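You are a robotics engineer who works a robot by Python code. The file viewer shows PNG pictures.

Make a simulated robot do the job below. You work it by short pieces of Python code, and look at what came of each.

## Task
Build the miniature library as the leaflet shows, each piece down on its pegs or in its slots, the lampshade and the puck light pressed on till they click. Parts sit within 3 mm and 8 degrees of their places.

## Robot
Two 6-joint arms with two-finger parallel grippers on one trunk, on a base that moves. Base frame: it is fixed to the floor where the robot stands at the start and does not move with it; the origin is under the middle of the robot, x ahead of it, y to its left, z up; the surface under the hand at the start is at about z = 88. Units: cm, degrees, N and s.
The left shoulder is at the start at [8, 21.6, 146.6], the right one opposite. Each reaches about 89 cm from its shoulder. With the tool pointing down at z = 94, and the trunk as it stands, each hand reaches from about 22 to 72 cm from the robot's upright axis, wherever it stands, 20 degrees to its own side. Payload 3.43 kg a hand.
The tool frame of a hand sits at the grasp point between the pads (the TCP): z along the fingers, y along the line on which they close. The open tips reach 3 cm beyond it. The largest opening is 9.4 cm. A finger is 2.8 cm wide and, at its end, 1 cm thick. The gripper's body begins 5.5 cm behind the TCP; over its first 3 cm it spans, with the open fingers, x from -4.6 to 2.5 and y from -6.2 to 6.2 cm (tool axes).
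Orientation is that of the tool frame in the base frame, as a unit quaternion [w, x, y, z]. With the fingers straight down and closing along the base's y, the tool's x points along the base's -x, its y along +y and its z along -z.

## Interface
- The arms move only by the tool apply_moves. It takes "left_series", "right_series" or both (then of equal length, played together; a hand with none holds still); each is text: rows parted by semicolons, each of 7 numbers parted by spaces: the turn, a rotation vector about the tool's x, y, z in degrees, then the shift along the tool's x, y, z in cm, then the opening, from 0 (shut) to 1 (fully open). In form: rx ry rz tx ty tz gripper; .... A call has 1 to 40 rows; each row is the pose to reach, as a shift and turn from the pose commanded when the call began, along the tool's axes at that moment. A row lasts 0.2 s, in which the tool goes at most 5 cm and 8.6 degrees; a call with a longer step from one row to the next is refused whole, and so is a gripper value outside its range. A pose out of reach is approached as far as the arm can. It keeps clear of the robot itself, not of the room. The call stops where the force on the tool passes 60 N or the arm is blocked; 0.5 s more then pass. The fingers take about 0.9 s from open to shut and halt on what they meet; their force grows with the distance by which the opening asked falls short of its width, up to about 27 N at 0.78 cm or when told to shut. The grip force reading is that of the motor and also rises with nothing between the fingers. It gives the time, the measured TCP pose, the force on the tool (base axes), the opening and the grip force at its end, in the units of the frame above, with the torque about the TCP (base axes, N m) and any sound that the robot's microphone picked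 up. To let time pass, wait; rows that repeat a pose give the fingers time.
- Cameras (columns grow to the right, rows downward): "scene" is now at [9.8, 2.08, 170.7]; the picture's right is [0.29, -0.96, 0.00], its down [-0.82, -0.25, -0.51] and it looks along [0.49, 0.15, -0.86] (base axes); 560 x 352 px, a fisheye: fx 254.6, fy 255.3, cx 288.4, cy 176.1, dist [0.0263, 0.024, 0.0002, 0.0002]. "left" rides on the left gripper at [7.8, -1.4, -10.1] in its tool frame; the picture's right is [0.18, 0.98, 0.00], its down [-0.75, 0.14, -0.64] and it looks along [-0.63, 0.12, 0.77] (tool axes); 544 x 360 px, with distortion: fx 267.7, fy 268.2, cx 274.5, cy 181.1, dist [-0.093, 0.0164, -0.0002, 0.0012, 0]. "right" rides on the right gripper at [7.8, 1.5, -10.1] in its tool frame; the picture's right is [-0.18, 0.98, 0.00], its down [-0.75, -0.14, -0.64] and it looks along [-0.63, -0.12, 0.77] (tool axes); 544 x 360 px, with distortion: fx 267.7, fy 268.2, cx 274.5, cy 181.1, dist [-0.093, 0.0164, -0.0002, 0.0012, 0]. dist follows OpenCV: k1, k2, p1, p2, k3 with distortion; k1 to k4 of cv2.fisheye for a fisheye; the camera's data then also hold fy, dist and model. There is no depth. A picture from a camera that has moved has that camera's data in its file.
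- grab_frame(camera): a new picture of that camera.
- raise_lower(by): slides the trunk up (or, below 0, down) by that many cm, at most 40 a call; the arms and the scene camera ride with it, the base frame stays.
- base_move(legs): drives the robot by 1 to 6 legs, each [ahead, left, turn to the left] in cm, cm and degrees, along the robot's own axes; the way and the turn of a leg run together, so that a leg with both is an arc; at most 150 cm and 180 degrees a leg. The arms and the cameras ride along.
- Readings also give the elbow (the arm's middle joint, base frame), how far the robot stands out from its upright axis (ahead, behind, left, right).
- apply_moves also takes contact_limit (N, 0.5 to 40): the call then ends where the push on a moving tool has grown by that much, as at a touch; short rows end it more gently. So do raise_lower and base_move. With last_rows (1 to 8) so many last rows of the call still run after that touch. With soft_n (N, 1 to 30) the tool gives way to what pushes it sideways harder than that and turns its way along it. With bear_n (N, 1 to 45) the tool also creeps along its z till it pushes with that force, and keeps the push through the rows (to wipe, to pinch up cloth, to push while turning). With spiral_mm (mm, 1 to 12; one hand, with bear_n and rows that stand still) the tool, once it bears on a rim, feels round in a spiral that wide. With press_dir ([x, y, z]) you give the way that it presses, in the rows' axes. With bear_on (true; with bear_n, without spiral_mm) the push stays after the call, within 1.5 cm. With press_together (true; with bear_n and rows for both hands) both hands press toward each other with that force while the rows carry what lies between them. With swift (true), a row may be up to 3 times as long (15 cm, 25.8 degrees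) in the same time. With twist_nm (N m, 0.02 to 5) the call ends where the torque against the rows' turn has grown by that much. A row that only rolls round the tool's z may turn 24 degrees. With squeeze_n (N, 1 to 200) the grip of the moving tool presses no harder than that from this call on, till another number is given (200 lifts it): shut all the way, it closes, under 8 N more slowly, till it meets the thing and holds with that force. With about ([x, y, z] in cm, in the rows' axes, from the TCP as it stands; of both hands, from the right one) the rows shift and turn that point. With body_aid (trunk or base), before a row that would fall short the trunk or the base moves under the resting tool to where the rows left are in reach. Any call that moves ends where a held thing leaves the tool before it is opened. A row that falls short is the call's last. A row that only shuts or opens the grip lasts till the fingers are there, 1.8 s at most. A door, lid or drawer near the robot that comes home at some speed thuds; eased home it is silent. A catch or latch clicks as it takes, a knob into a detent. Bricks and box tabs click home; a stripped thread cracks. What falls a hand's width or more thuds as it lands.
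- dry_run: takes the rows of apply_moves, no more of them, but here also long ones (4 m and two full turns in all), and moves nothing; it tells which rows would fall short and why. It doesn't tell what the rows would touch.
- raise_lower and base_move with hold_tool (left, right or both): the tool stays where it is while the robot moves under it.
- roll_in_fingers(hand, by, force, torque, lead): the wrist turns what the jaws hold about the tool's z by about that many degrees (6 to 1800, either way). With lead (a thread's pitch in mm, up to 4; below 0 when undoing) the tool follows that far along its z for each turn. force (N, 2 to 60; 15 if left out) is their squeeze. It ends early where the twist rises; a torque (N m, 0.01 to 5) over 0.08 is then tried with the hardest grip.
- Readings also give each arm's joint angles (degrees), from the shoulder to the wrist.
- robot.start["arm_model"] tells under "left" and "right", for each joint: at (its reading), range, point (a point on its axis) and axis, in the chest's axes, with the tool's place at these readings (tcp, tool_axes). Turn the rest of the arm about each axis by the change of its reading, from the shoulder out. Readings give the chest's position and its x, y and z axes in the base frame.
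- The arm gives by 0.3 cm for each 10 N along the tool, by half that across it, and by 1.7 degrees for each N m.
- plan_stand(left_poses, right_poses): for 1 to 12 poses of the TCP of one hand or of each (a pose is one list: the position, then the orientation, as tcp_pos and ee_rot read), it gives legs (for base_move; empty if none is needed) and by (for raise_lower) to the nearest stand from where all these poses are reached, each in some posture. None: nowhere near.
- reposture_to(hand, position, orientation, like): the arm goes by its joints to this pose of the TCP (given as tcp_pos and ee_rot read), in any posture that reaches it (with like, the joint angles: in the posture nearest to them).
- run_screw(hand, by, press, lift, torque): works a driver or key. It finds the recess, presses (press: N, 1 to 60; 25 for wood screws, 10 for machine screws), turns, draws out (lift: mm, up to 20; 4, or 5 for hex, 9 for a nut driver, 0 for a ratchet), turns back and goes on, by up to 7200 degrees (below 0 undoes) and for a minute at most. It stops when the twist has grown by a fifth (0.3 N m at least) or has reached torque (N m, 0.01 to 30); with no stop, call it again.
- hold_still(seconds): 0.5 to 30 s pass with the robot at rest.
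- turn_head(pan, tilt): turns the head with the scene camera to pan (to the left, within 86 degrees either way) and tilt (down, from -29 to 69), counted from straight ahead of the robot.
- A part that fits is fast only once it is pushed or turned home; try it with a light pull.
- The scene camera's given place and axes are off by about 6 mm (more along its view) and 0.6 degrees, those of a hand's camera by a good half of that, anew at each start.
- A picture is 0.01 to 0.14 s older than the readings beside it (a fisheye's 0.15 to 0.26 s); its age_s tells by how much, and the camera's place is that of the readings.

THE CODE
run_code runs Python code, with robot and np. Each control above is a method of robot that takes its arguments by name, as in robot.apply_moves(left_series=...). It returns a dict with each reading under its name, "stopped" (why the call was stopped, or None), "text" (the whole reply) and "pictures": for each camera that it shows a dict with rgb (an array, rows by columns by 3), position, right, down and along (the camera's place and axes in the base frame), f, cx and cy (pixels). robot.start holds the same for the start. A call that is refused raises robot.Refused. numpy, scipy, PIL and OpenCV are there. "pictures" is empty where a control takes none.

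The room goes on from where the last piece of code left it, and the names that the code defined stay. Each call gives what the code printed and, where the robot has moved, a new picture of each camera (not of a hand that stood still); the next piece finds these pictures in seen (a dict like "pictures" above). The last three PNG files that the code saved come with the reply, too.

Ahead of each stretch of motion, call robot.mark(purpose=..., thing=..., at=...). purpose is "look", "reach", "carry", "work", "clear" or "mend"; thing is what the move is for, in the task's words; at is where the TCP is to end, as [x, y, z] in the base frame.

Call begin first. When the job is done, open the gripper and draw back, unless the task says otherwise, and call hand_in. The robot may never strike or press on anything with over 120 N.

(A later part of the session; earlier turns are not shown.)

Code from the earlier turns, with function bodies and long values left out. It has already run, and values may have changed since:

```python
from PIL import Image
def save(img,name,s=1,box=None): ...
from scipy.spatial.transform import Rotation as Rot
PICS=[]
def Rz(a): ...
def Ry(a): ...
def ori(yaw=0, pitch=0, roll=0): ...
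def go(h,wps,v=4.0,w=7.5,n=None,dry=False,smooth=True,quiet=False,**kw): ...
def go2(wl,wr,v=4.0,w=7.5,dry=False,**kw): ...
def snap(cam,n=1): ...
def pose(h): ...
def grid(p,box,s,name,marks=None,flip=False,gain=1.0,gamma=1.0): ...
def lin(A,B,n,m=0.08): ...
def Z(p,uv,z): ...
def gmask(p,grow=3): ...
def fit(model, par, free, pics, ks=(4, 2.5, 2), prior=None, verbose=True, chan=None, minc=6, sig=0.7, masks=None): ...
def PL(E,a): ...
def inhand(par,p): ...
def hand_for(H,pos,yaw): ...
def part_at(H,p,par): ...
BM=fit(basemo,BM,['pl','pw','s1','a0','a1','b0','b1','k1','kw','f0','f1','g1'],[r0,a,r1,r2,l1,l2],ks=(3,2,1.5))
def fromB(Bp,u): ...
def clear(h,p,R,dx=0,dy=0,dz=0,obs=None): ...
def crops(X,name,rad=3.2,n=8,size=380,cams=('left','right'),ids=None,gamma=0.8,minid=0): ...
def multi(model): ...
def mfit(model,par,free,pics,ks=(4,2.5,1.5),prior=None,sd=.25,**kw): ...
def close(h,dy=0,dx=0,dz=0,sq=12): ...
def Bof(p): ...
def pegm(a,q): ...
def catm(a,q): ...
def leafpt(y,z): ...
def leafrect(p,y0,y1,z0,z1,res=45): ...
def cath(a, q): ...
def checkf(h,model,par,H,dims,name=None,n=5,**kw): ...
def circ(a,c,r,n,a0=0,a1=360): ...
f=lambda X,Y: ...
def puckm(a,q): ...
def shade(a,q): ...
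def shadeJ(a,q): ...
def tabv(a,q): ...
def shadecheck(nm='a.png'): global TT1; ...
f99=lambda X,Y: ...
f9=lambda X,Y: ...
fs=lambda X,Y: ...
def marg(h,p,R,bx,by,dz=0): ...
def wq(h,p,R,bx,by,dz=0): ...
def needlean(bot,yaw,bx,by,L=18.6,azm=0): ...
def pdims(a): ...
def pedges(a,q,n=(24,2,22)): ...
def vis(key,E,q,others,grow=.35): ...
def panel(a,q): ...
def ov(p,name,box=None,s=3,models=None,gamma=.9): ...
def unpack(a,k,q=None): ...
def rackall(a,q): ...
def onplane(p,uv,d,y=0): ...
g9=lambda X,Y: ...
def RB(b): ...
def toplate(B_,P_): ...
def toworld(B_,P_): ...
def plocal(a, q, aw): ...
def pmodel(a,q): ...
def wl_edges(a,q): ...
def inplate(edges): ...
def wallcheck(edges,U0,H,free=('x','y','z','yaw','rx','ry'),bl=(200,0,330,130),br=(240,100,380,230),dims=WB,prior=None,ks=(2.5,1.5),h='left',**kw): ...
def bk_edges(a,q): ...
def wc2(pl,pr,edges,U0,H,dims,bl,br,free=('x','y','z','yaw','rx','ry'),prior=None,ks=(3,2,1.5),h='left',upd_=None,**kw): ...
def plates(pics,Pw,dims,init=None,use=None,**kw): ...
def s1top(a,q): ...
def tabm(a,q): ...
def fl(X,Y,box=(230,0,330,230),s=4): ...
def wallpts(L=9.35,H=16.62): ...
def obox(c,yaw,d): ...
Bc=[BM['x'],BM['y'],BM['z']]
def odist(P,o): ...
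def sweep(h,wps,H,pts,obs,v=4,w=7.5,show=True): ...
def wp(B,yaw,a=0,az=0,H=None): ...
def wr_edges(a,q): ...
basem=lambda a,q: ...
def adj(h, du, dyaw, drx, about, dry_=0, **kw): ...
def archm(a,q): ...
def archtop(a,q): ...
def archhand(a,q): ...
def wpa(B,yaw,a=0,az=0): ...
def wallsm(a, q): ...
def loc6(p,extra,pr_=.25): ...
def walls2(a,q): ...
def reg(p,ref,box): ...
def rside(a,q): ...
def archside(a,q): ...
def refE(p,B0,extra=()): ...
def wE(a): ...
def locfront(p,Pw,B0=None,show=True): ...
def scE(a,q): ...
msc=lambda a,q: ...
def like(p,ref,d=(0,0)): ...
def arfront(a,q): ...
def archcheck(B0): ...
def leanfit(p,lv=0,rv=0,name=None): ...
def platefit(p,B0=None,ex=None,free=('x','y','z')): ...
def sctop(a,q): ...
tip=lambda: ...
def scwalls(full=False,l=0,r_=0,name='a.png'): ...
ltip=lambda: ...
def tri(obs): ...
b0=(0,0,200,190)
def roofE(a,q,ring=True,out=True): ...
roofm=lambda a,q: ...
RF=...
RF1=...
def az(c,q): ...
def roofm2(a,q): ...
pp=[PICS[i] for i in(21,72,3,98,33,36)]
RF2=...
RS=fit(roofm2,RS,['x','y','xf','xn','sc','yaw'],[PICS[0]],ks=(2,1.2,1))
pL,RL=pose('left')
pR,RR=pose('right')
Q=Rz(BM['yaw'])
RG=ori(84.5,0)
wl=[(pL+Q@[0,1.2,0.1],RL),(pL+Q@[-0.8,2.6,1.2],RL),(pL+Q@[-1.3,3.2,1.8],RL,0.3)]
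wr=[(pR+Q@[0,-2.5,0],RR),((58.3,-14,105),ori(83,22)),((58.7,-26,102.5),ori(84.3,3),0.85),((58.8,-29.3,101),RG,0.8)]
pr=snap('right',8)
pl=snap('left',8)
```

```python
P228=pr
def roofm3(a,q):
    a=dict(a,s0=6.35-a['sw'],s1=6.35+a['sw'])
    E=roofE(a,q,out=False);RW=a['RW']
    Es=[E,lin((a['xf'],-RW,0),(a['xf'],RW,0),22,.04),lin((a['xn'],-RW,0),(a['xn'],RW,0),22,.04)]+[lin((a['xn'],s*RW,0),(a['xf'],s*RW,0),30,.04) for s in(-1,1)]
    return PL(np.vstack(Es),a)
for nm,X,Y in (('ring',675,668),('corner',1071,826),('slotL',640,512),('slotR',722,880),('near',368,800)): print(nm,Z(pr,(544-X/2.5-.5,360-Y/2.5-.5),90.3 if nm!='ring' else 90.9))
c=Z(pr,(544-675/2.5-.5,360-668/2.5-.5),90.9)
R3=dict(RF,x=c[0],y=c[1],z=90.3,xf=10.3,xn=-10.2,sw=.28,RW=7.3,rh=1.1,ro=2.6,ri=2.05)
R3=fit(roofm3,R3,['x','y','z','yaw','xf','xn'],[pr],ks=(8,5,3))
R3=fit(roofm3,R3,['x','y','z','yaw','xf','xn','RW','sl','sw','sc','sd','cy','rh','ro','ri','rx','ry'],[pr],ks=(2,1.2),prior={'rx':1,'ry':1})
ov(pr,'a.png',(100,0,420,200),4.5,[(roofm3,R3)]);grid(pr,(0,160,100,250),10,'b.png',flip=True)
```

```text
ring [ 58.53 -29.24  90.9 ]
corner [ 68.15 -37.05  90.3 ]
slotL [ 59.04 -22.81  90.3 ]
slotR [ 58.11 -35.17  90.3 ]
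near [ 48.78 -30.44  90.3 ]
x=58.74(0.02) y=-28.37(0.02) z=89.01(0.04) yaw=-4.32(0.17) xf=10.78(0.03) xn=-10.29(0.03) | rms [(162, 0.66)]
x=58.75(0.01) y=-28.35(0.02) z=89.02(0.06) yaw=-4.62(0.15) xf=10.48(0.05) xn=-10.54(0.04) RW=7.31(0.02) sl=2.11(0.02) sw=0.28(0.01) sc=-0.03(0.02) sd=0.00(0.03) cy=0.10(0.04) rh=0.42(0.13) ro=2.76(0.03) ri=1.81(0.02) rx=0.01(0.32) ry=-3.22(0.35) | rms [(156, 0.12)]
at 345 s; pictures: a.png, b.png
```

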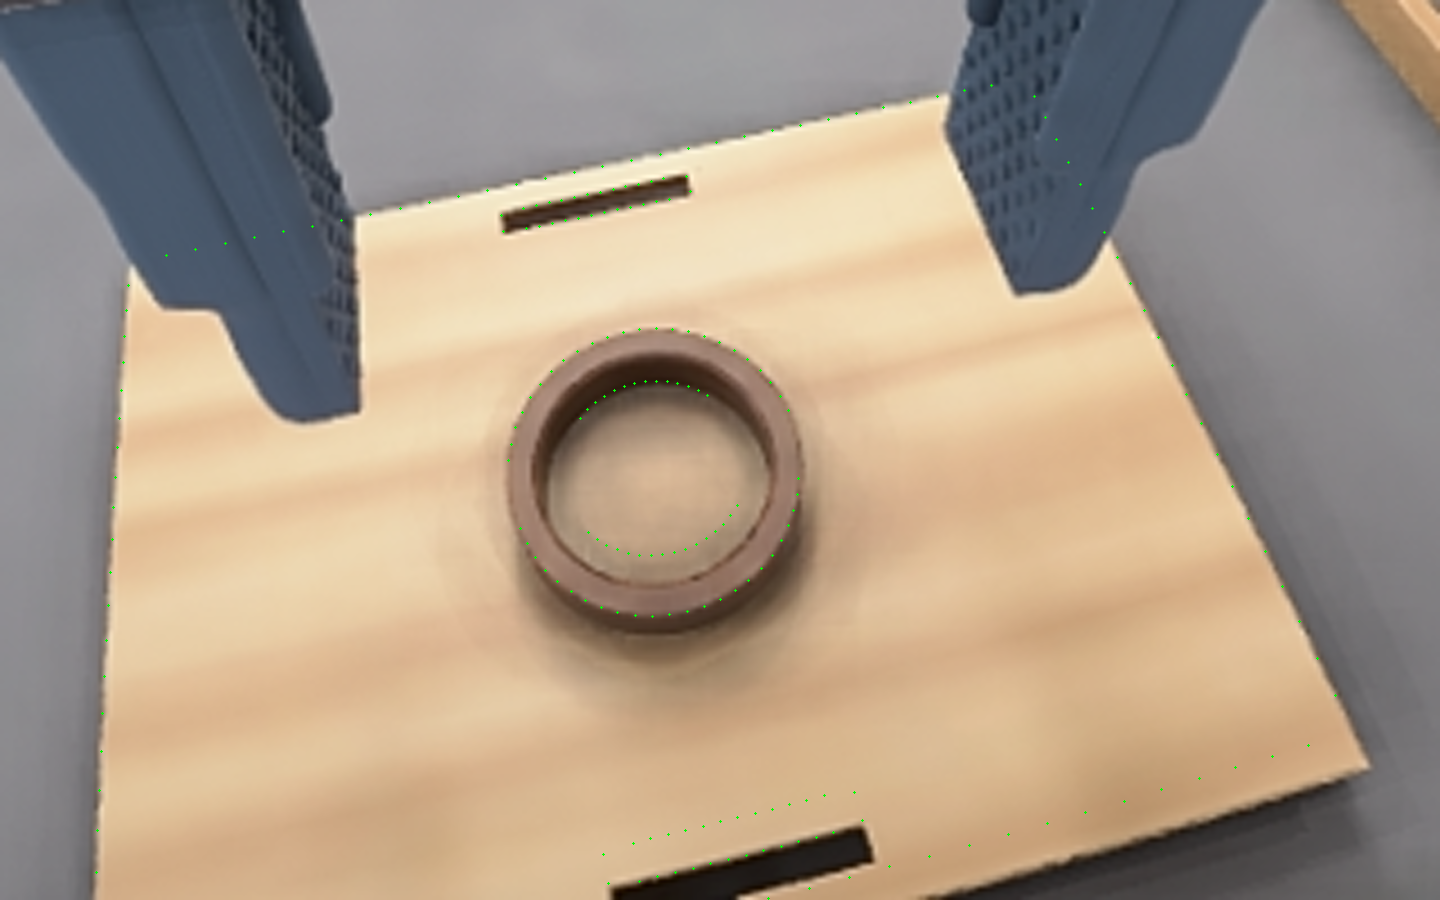

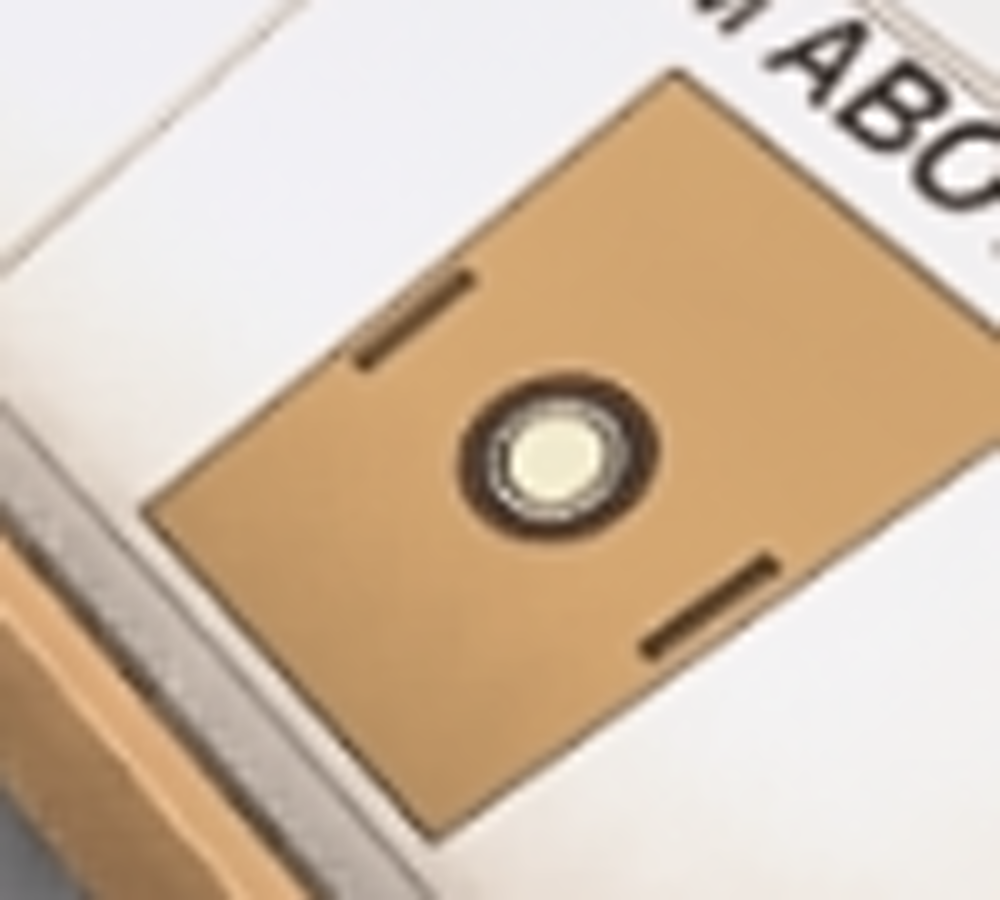

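```python
R3=dict(RF,x=58.75,y=-28.95,z=89.87,yaw=-4.7,ry=-3.5,xf=10.1,xn=-10.1,sw=.28,RW=7.3,rh=1.1,ro=2.6,ri=2.05)
R3=fit(roofm3,R3,['x','y','z','yaw'],[pr],ks=(6,4,3))
R3=fit(roofm3,R3,['x','y','z','yaw','xf','xn','RW','sl','sw','sc','sd','cy','rh','ro','ri','rx','ry'],[pr],ks=(2,1.2),prior={'rx':1,'ry':1,'rh':.05,'ri':.05})
ov(pr,'a.png',(100,0,420,200),4.5,[(roofm3,R3)])
pp=[PICS[i] for i in(228,21,72,3,98,36)]
R4=mfit(roofm3,R3,['x','y'],pp,ks=(5,3),sd=.25)
R4=mfit(roofm3,R4,['x','y','z','yaw','xf','xn','RW','sl','sw','sc','sd','cy','rh','ro','ri','rx','ry'],pp,ks=(2.5,1.2),sd=.2)
Image.fromarray(np.hstack([ov(PICS[3],None,b0,4,[(multi(roofm3),R4)]),ov(PICS[36],None,(0,90,200,280),4,[(multi(roofm3),R4)])])).save('b.png')
grid(pr,(90,0,230,60),10,'c.png',flip=True,gamma=.5);
```

```text
x=58.59(0.01) y=-28.95(0.01) z=89.91(0.01) yaw=-4.75(0.07) | rms [(178, 0.3)]
x=58.61(0.01) y=-28.98(0.01) z=89.96(0.05) yaw=-4.69(0.12) xf=10.04(0.04) xn=-10.09(0.04) RW=7.28(0.01) sl=2.03(0.02) sw=0.27(0.01) sc=-0.02(0.02) sd=-0.00(0.03) cy=-0.00(0.02) rh=1.09(0.04) ro=2.63(0.01) ri=2.01(0.01) rx=0.01(0.31) ry=-3.32(0.31) | rms [(175, 0.1)]
x=58.77(0.11) y=-29.13(0.11) dx228=-0.15(0.11) dy228=0.15(0.11) dx21=-0.04(0.11) dy21=-0.07(0.11) dx72=0.06(0.11) dy72=-0.03(0.11) dx3=-0.03(0.11) dy3=0.05(0.11) dx98=0.08(0.11) dy98=-0.04(0.11) dx36=0.05(0.11) dy36=-0.02(0.11) | rms [(175, 0.11), (176, 0.3), (148, 0.26), (187, 0.21), (121, 0.2), (206, 0.23)]
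x=58.77(0.08) y=-29.13(0.08) z=89.93(0.02) yaw=-4.62(0.05) xf=10.07(0.01) xn=-10.07(0.02) RW=7.30(0.01) sl=2.03(0.01) sw=0.27(0.00) sc=-0.01(0.01) sd=0.01(0.01) cy=-0.02(0.01) rh=1.14(0.01) ro=2.59(0.01) ri=2.03(0.01) rx=-0.07(0.04) ry=-3.12(0.07) dx228=-0.16(0.08) dy228=0.17(0.08) dx21=-0.04(0.08) dy21=-0.08(0.08) dx72=0.07(0.08) dy72=-0.04(0.08) dx3=-0.03(0.08) dy3=0.04(0.08) dx98=0.10(0.08) dy98=-0.03(0.08) dx36=0.04(0.08) dy36=-0.03(0.08) | rms [(176, 0.19), (177, 0.21), (144, 0.16), (187, 0.12), (122, 0.18), (206, 0.2)]
at 345 s; pictures: a.png, b.png, c.png
```

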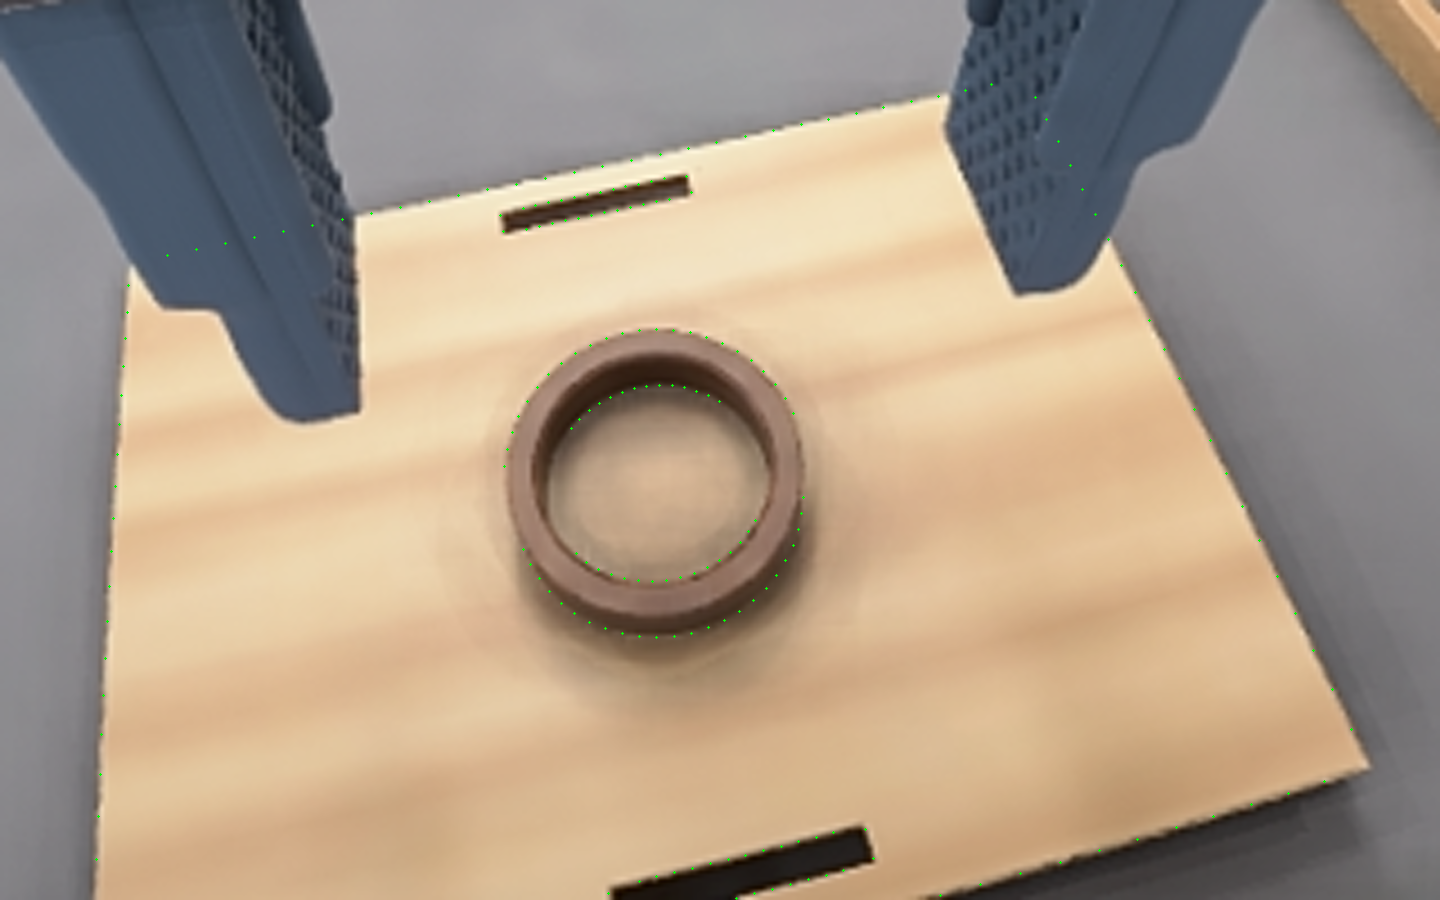

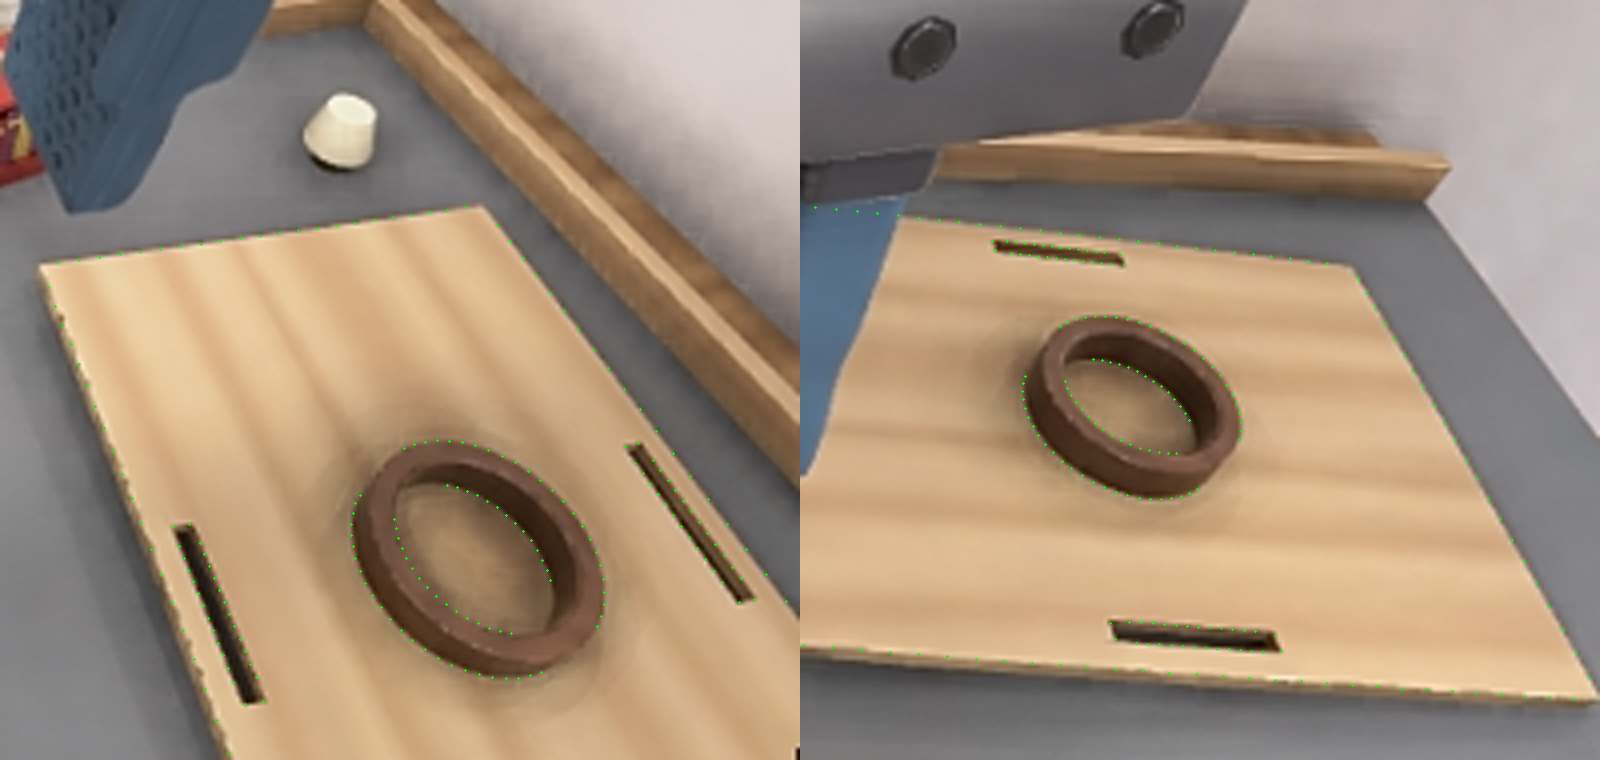

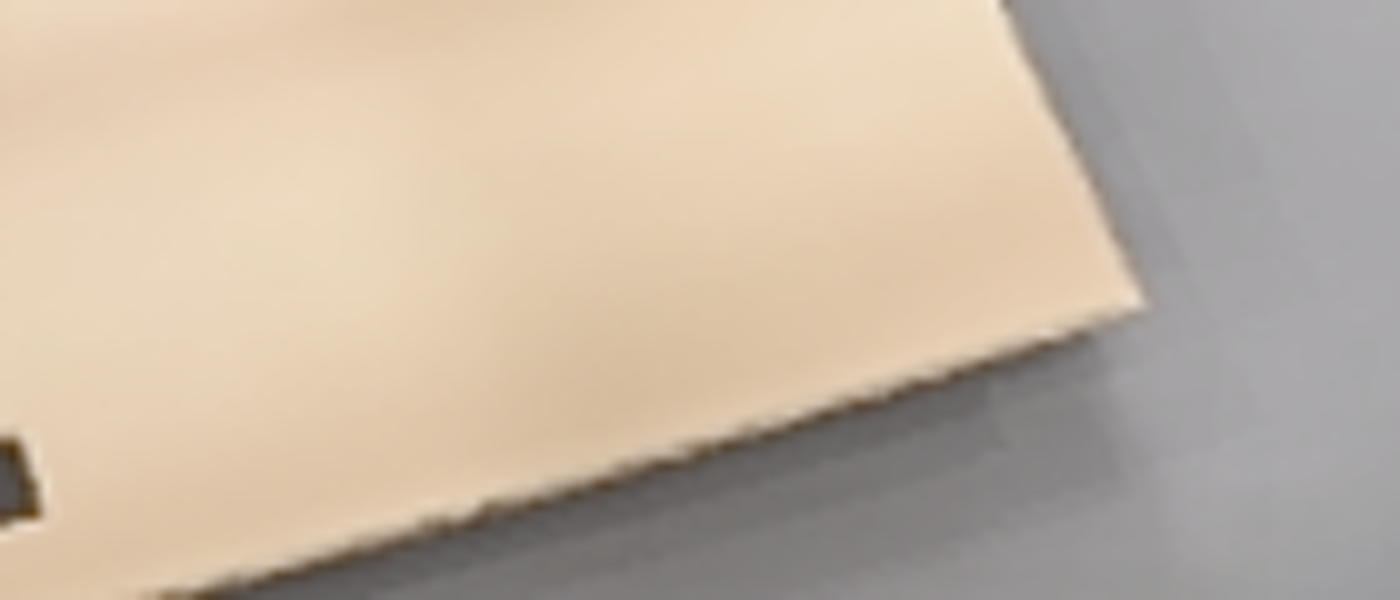

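```python
RF0=dict({k:v for k,v in R4.items() if not k.startswith(('dx','dy'))},sc=0,sd=0,cy=0,rx=0)
RF0.update(x=58.61,y=-28.97,z=89.94,yaw=-4.66,ry=-3.15)
Rr_=Rz(RF0['yaw'])@Ry(RF0['ry']);RG=Rr_@ori(90,0)
Pg=np.array([RF0['x'],RF0['y'],RF0['z']])+Rr_[:,2]*3.25
robot.mark(purpose='reach',thing='roof',at=list(Pg))
r=go('right',[(Pg+Rr_[:,2]*2.0,RG,0.72),(Pg,RG,0.68)],v=2.0,contact_limit=6);print(Pg)
pr=snap('right',8);print(pr['id'])
def roofh(a,q):
    E=roofm3(a,q);return E
R5=fit(roofm3,RF0,['x','y','z','yaw','rx','ry'],[pr],ks=(5,3,1.2),prior={'rx':.2,'ry':.2,'yaw':.5})
ov(pr,'a.png',(60,0,480,230),3.3,[(roofm3,R5)]);Hh=inhand(R5,pr);print(Hh[0],Rot.from_matrix(Hh[1]@ori(90,0)).as_rotvec(degrees=True))
```

```text
right p [ 58.41 -28.78  93.32] yaw/roll/pitch [85.4  -3.1   0.45] F [-0.2, 0.0, 0.1] T [-0.03, 0.02, 0.0] w 6.36 gf 0.0
  t 348.8 stopped: None ["right joints allow a turn about the tool's z of: [270.0, -70.0]"]
[ 58.43 -28.96  93.19]
231
x=58.65(0.01) y=-28.97(0.00) z=89.98(0.01) yaw=-4.59(0.05) rx=0.22(0.07) ry=-3.21(0.06) | rms [(183, 0.17)]
[ 0.2  -0.07  3.35] [ 0.11  0.22 -0.02]
at 349 s; pictures: scene, right, a.png
```

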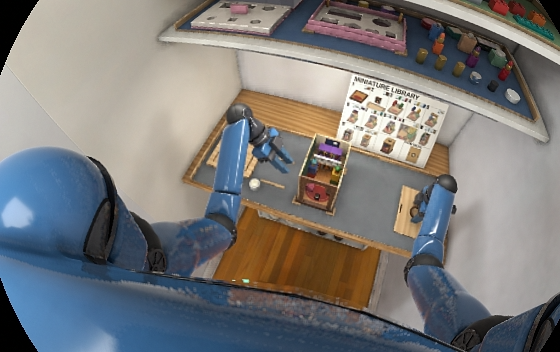

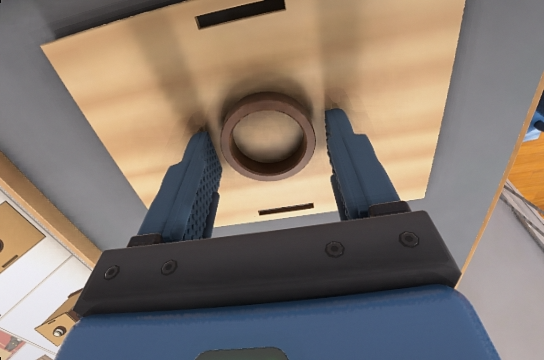

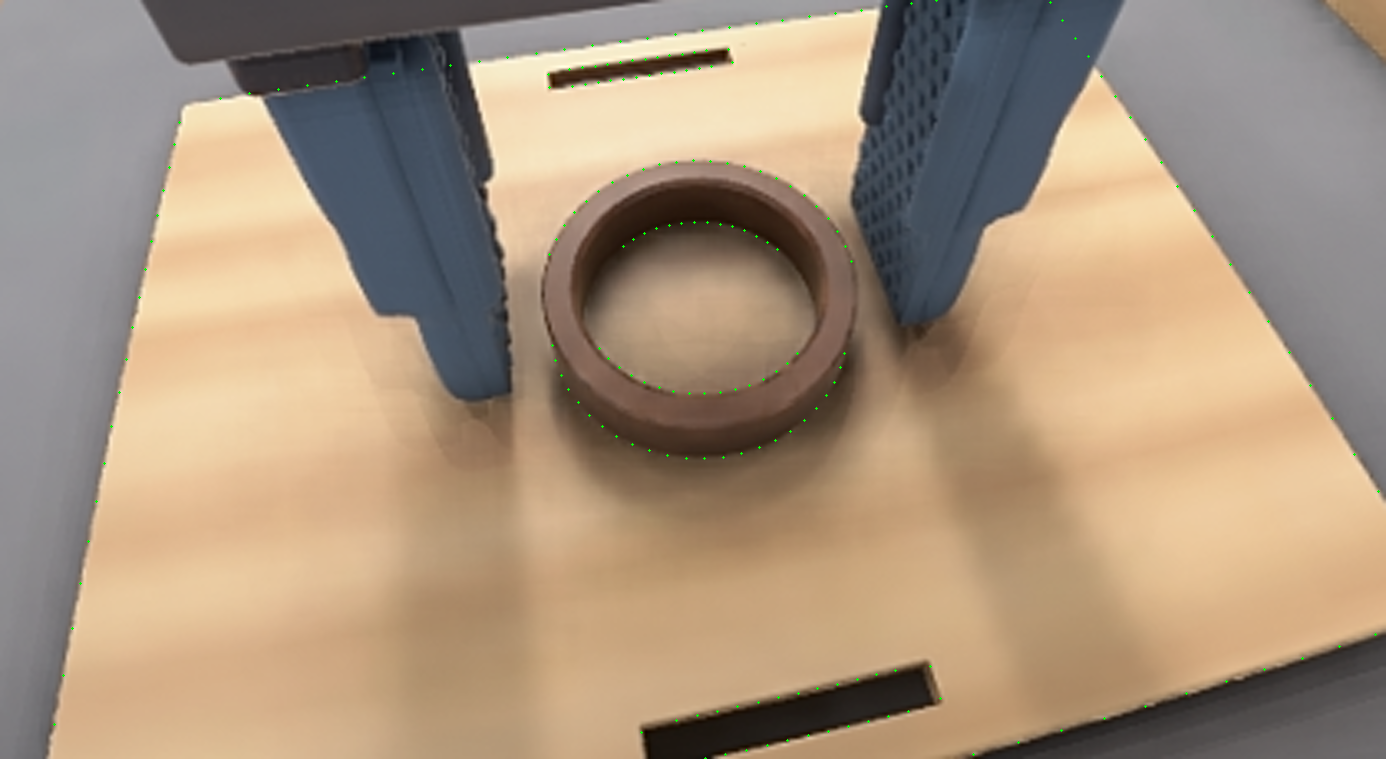

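```python
r=close('right',-0.06,0.18,0.2,sq=200)
p0,R0_=pose('right');pg=snap('right',6)
robot.mark(purpose='carry',thing='roof',at=[60.46,10.06,110.7])
r=go('right',[(p0+[0,0,1.5],R0_),(p0+[0.3,0.5,5],ori(85.6,0))],v=1.3,contact_limit=10)
pr=snap('right',8);ps=snap('scene',6);print(pg['id'],pr['id'],ps['id'])
R6=fit(roofm3,part_at(Hh,pg,RF0),['x','y','z','yaw','rx','ry'],[pg],ks=(6,3,1.2),prior={'rx':.5,'ry':.5,'yaw':.5});HR=inhand(R6,pg);print(HR[0],Rot.from_matrix(HR[1]@ori(90,0)).as_rotvec(degrees=True))
R7=fit(roofm3,part_at(HR,pr,RF0),['x','y','z','yaw','rx','ry'],[pr],ks=(6,3,1.2),prior={'rx':.5,'ry':.5,'yaw':.5});HR=inhand(R7,pr);print(HR[0],Rot.from_matrix(HR[1]@ori(90,0)).as_rotvec(degrees=True))
ov(pr,'a.png',(0,0,544,260),2.8,[(roofm3,R7)]);save(ps,'b.png',7,(370,150,480,260))
```

```text
right p [ 58.41 -29.08  93.07] yaw/roll/pitch [85.34 -3.2   0.16] F [0.0, -0.2, 0.2] T [-0.03, 0.01, -0.01] w 5.16 gf 27.0
  t 350.0 stopped: None ["right joints allow a turn about the tool's z of: [270.0, -70.0]"]
right p [ 58.75 -28.56  97.86] yaw/roll/pitch [85.64 -0.16  0.31] F [0.9, 0.7, -1.8] T [-0.02, 0.0, -0.02] w 5.16 gf 27.1
  t 352.4 stopped: None ["right joints allow a turn about the tool's z of: [270.0, -70.0]"]
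232 233 234
x=58.61(0.01) y=-29.55(0.01) z=89.89(0.01) yaw=-4.70(0.08) rx=0.21(0.09) ry=-3.04(0.10) | rms [(94, 0.18)]
[ 0.46 -0.06  3.19] [-0.15 -0.05  0.04]
x=58.78(0.01) y=-29.01(0.01) z=94.67(0.01) yaw=-4.39(0.09) rx=0.44(0.10) ry=0.01(0.11) | rms [(92, 0.24)]
[ 0.46 -0.06  3.18] [-0.18 -0.13  0.03]
at 352 s; pictures: scene, right, a.png, b.png
```

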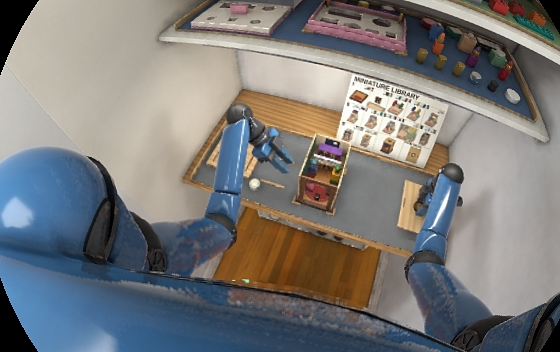

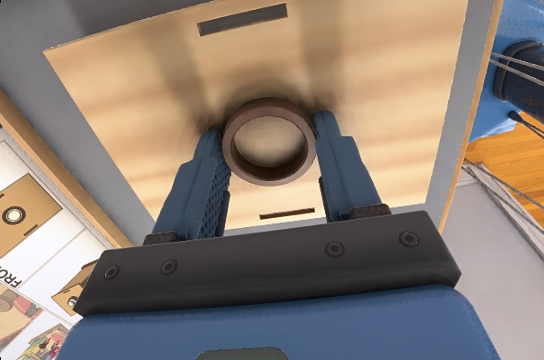

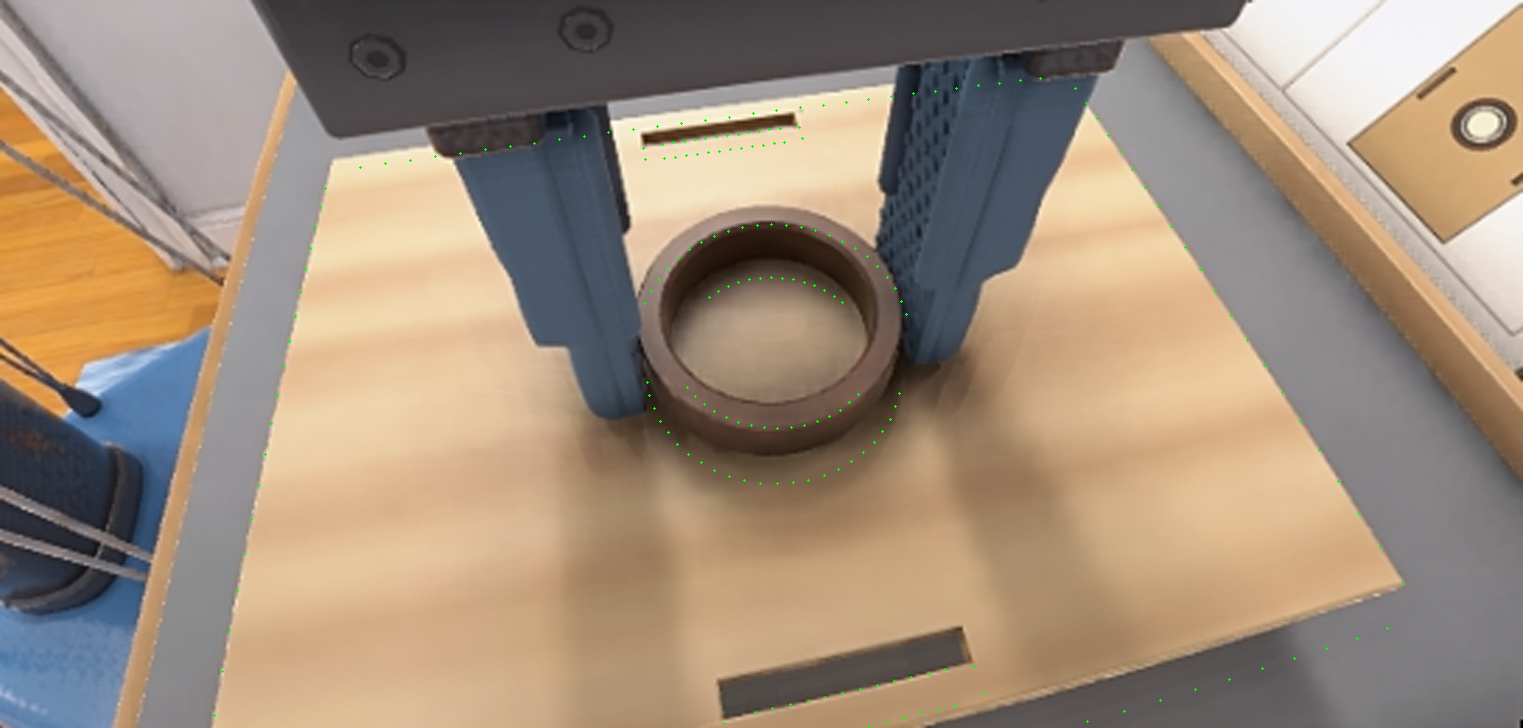

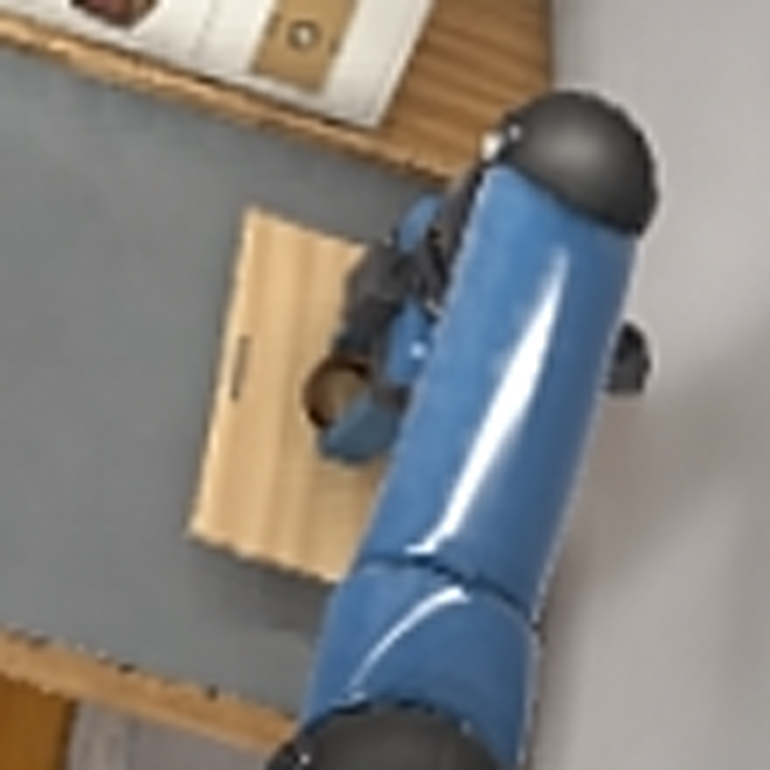

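```python
HR=(np.array([-0.05,-0.06,3.18]),ori(90,0).T)
R7=fit(roofm3,part_at(HR,pr,RF0),['x','y','z','yaw','rx','ry'],[pr],ks=(3,2,1.2),prior={'rx':.5,'ry':.5,'yaw':.5});HR=inhand(R7,pr);print(HR[0],Rot.from_matrix(HR[1]@ori(90,0)).as_rotvec(degrees=True))
ov(pr,'a.png',(0,0,544,260),2.8,[(roofm3,R7)])
def wpr(u,dyaw=0):
    return hand_for(HR,fromB(BM,u),BM['yaw']+dyaw)
wps=[((60.5,-24,103.5),ori(86.2,0)),((63,-15.5,110),ori(87,0)),wpr((3.6,-17.5,18.5))]
for P,R_ in wps: clear('right',P,R_)
r=go('right',wps,v=3.0,dry=True)
rp=np.array([(x,y,z) for x in np.linspace(-10.1,10.1,9) for y in np.linspace(-7.3,7.3,7) for z in(0,-.6)])
OB5={'box':obox(Bc,-2.7,(-9.4,9.4,-6.7,6.7,0,16.55)),'tabs':obox(Bc,-2.7,(-2,2,-6.6,6.6,0,17.45)),'leaf':obox((84,-10,88),0,(0,20,-25,25,0,32))}
rows=sweep('right',wps,HR,rp,OB5,v=3.0)
```

```text
x=58.81(0.01) y=-28.48(0.00) z=94.67(0.01) yaw=-4.48(0.05) rx=0.28(0.07) ry=-0.06(0.07) | rms [(181, 0.27)]
[-0.07 -0.05  3.19] [-0.1   0.03  0.12]
right [ 60.5 -24.  103.5] err 0.00 [   9.   28.    0.   75.   -0. -103.  -96.] {'shelf': 15.0, 'side': 72.8, 'back': 64.2, 'leaf': 23.5}
right [ 63.  -15.5 110. ] err 0.00 [   0.   33.    0.   78.   -0. -111.  -87.] {'shelf': 8.5, 'side': 66.5, 'back': 57.4, 'leaf': 21.3}
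right [ 63.2  -7.7 112.2] err 0.00 [  -8.   35.    0.   78.    0. -114.  -79.] {'shelf': 6.3, 'side': 59.6, 'back': 50.8, 'leaf': 21.6}
10 every row is in reach
10 {'box': (3.8, 9), 'tabs': (3.6, 9), 'leaf': (10.3, 9)}
at 352 s; pictures: scene, a.png
```

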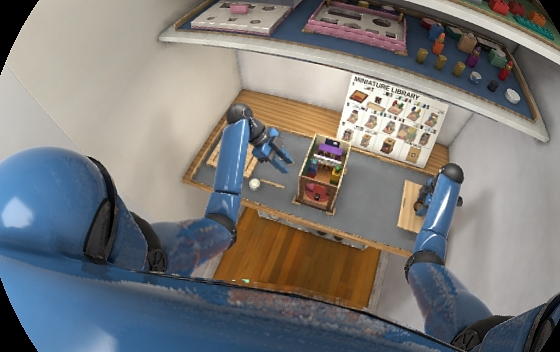

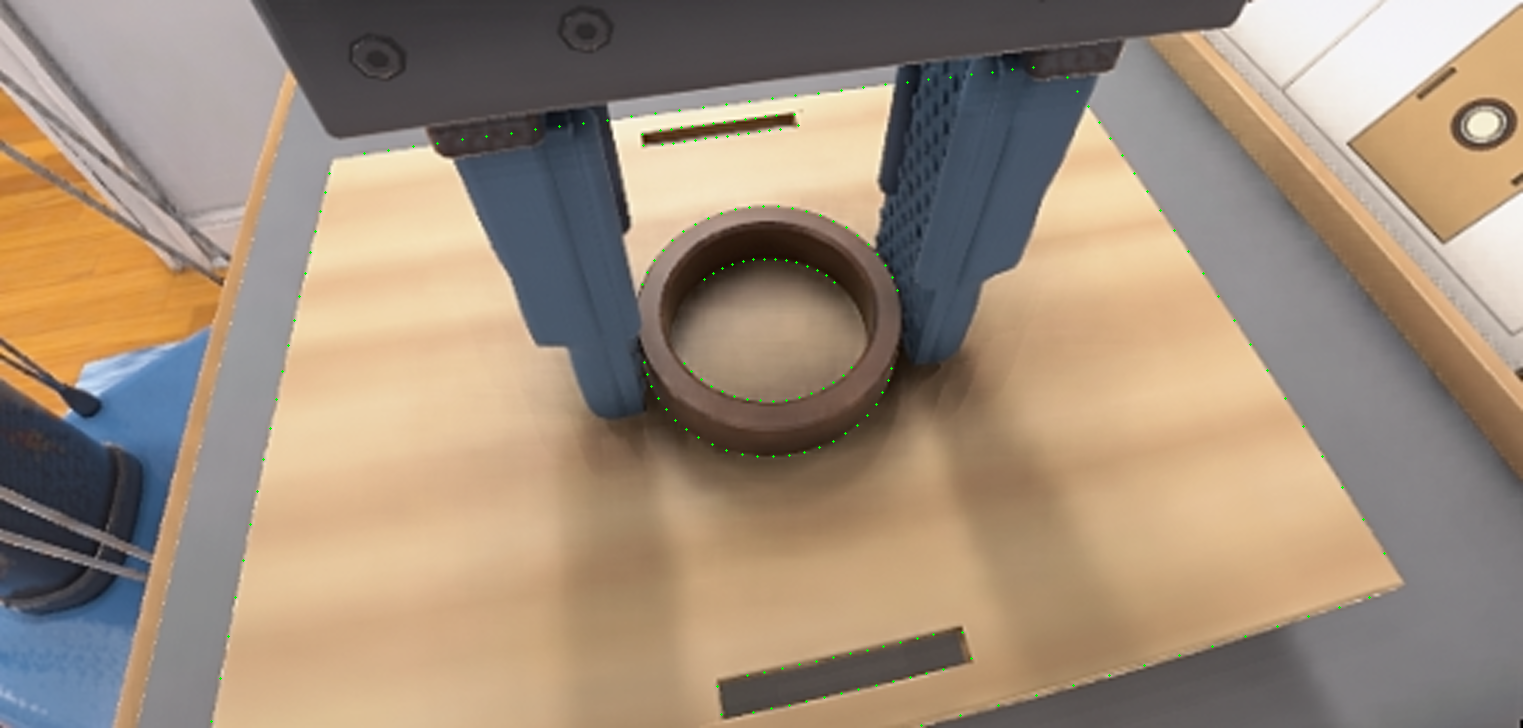

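```python
robot.mark(purpose='carry',thing='roof',at=list(wps[-1][0]))
r=go('right',wps,v=3.0)
pr=snap('right',6);pl=snap('left',10);ps=snap('scene',6);print(pr['id'],pl['id'],ps['id'])
save(ps,'a.png',6,(300,110,470,270));grid(pl,(220,140,480,240),6,'b.png',flip=True,gamma=.75);save(pr['rgb'][::-1,::-1],'c.png',2)
```

```text
right p [ 63.5   -7.36 112.25] yaw/roll/pitch [87.48  0.09 -0.25] F [-0.7, 0.1, -1.5] T [0.0, -0.02, -0.02] w 5.16 gf 26.9
  t 354.9 stopped: None ["right joints allow a turn about the tool's z of: [250.0, -90.0]"]
235 236 237
at 355 s; pictures: scene, right, a.png, b.png, c.png
```

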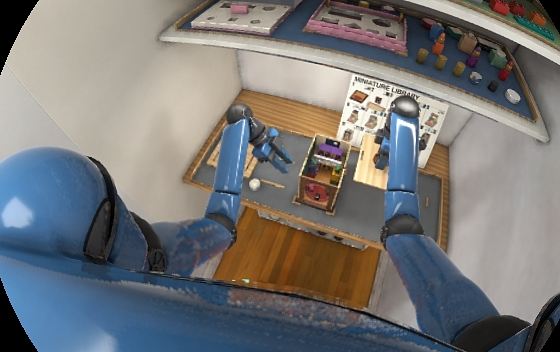

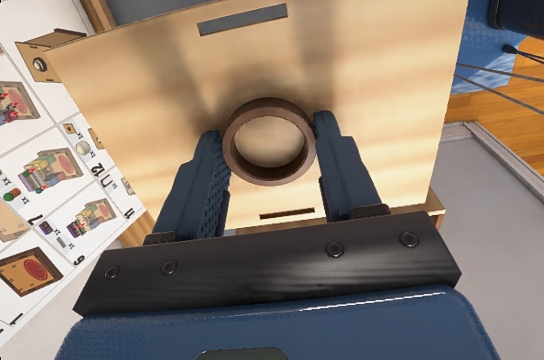

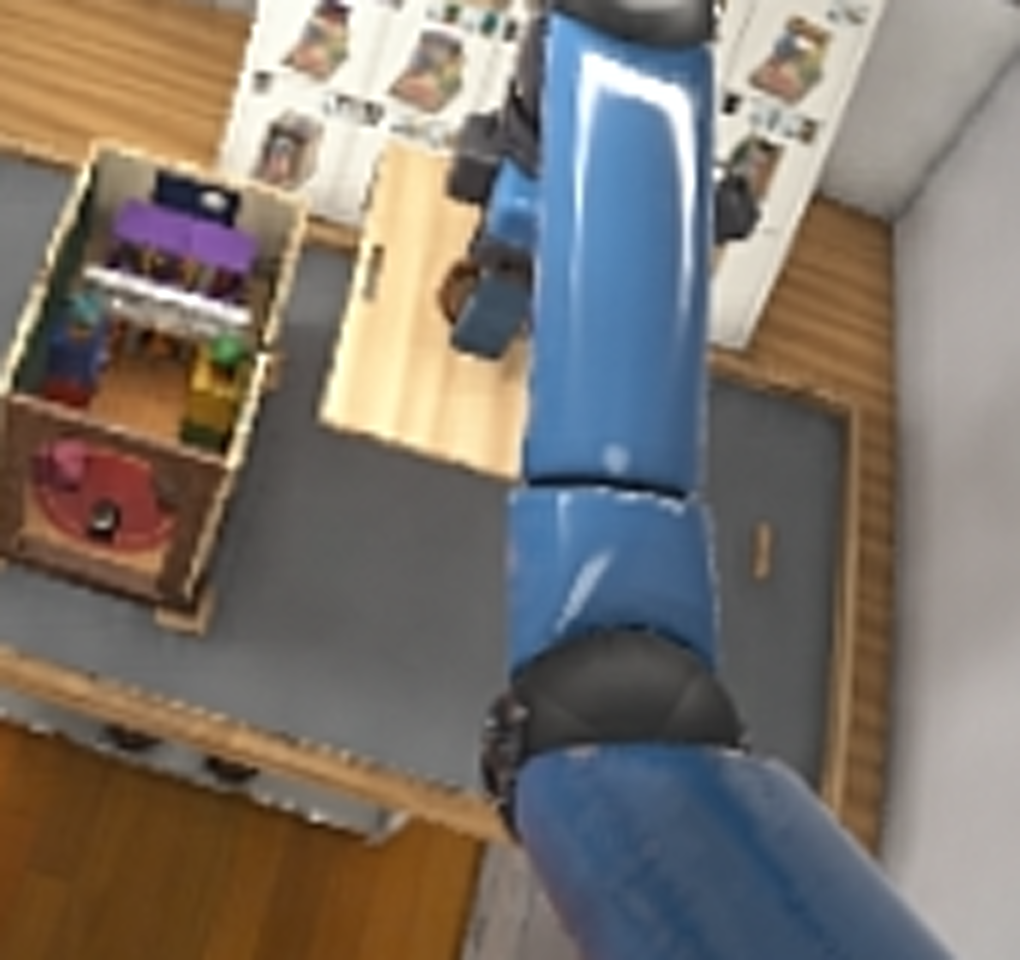

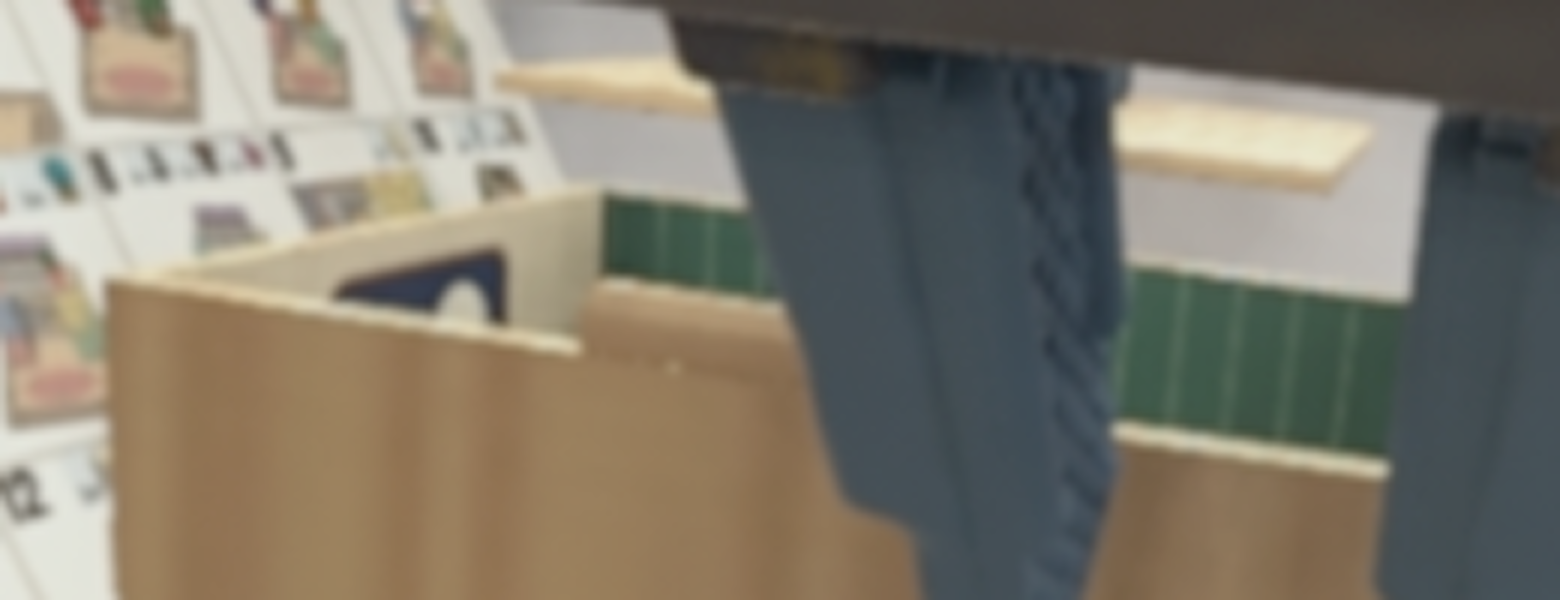

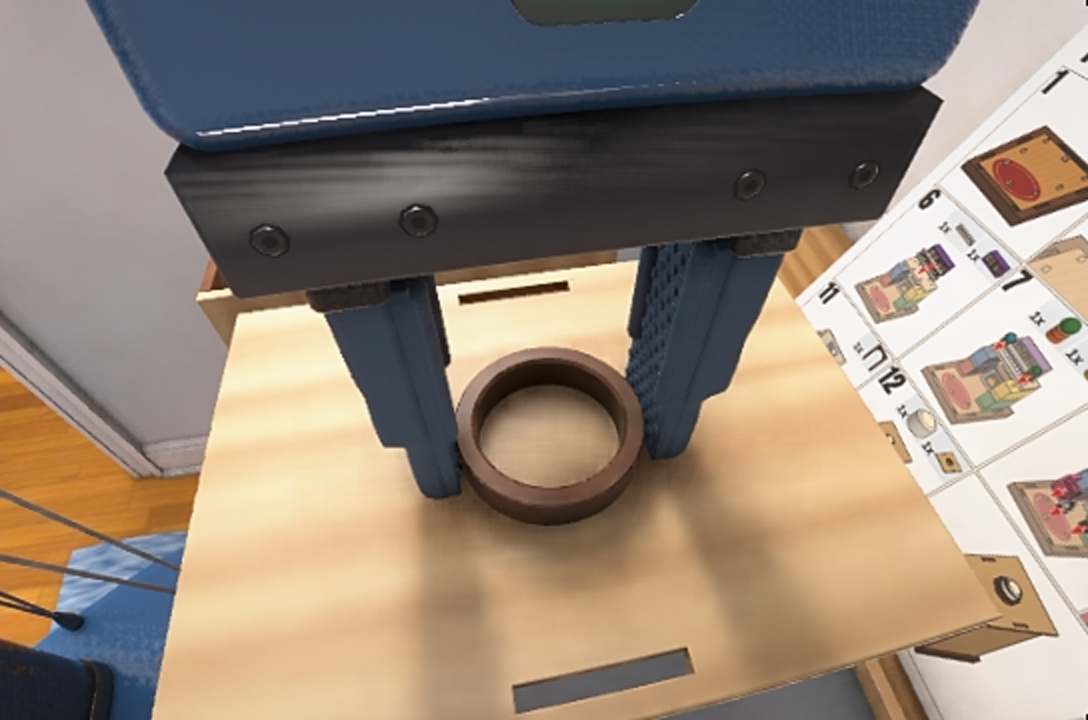

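```python
def boxL(a,q):
    H=a['WH'];l=6.6+a['lv'];r=-6.1+a['rv'];lu=a['lu']
    E=[lin((2.3,l,H),(9.1,l,H),16,0),lin((-8.3,l,H),(-6.0,l,H),8,0),lin((9.35+lu,6.6,.6),(9.35+lu,l,H-.4),26,0),lin((-9.35+lu,6.6,.6),(-9.35+lu,6.6+a['lv']*.6,10),16,0),
       lin((-8.6,r,H),(-5.8,r,H),8,0),lin((5.2,r,H),(8.6,r,H),8,0),lin((8.9,r,12.5),(8.9,r,H-.3),4,0),lin((10.12,7.3,-.1),(10.12,7.3,-1.1),4,0),lin((0,7.3,-1.8),(6.5,7.3,-1.8),14,0),lin((10.12,6.7,0),(10.12,7.2,0),2,0)]
    if a.get('tab',1): E+=[lin((a['t1'],l,H+.08),(a['t1'],l,H+.45),3,0)]
    return PL(np.vstack(E),a)
BL0=dict(BM,WH=16.5,lv=0,rv=0,lu=0,t1=2.0)
BL1=fit(boxL,BL0,['x','y','z','yaw'],[pl],ks=(6,4,2),prior={'x':.3,'y':.3,'z':.3,'yaw':.5},minc=4,masks=[gmask(pl,1)])
BL1=fit(boxL,BL1,['x','y','z','yaw','rx','ry','t1','WH'],[pl],ks=(2,1.2),prior={'x':.3,'y':.3,'z':.3,'yaw':.5,'rx':.2,'ry':.3,'WH':.05},minc=4,masks=[gmask(pl,1)])
def roofL(a,q):
    RL_,RW,th=10.07,7.3,a['th']
    E=[lin((-RL_,RW,-th),(RL_,RW,-th),50,.02),lin((-RL_,-RW,0),(RL_,-RW,0),40,.02),lin((-RL_,RW,0),(-RL_,-RW,0),14,.05),lin((RL_,RW,0),(RL_,-RW,0),14,.05),lin((RL_,RW,-.08),(RL_,RW,-th+.08),3,0),lin((-RL_,RW,-.08),(-RL_,RW,-th+.08),3,0)]
    return PL(np.vstack(E),a)
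Rw=dict(part_at(HR,pr,RF0),th=.45);print({k:round(float(v),2) for k,v in toplate(BL1,Rw).items() if k in('x','y','z','yaw','rx','ry')})
Rw2=fit(roofL,Rw,['x','z','th'],[pl],ks=(3,2,1.2),minc=4,masks=[gmask(pl,1)]);print({k:round(float(v),2) for k,v in toplate(BL1,Rw2).items() if k in('x','y','z','yaw','rx','ry')})
ov(pl,'a.png',(220,0,500,240),5,[(boxL,BL1),(roofL,Rw2)],gamma=.75);
```

```text
x=60.24(0.02) y=9.86(0.04) z=90.61(0.01) yaw=-2.61(0.18) | rms [(77, 0.29)]
x=60.21(0.03) y=9.90(0.04) z=90.59(0.05) yaw=-2.83(0.23) rx=0.11(0.08) ry=0.16(0.09) t1=2.02(0.05) WH=16.51(0.04) | rms [(77, 0.2)]
{'x': 4.13, 'y': -16.99, 'z': 18.5, 'yaw': 0.19, 'rx': -0.39, 'ry': 0.04}
x=63.29(0.03) z=109.14(0.02) th=0.65(0.03) | rms [(59, 0.32)]
{'x': 3.88, 'y': -17.0, 'z': 18.59, 'yaw': 0.19, 'rx': -0.39, 'ry': 0.04}
at 355 s; pictures: a.png
```

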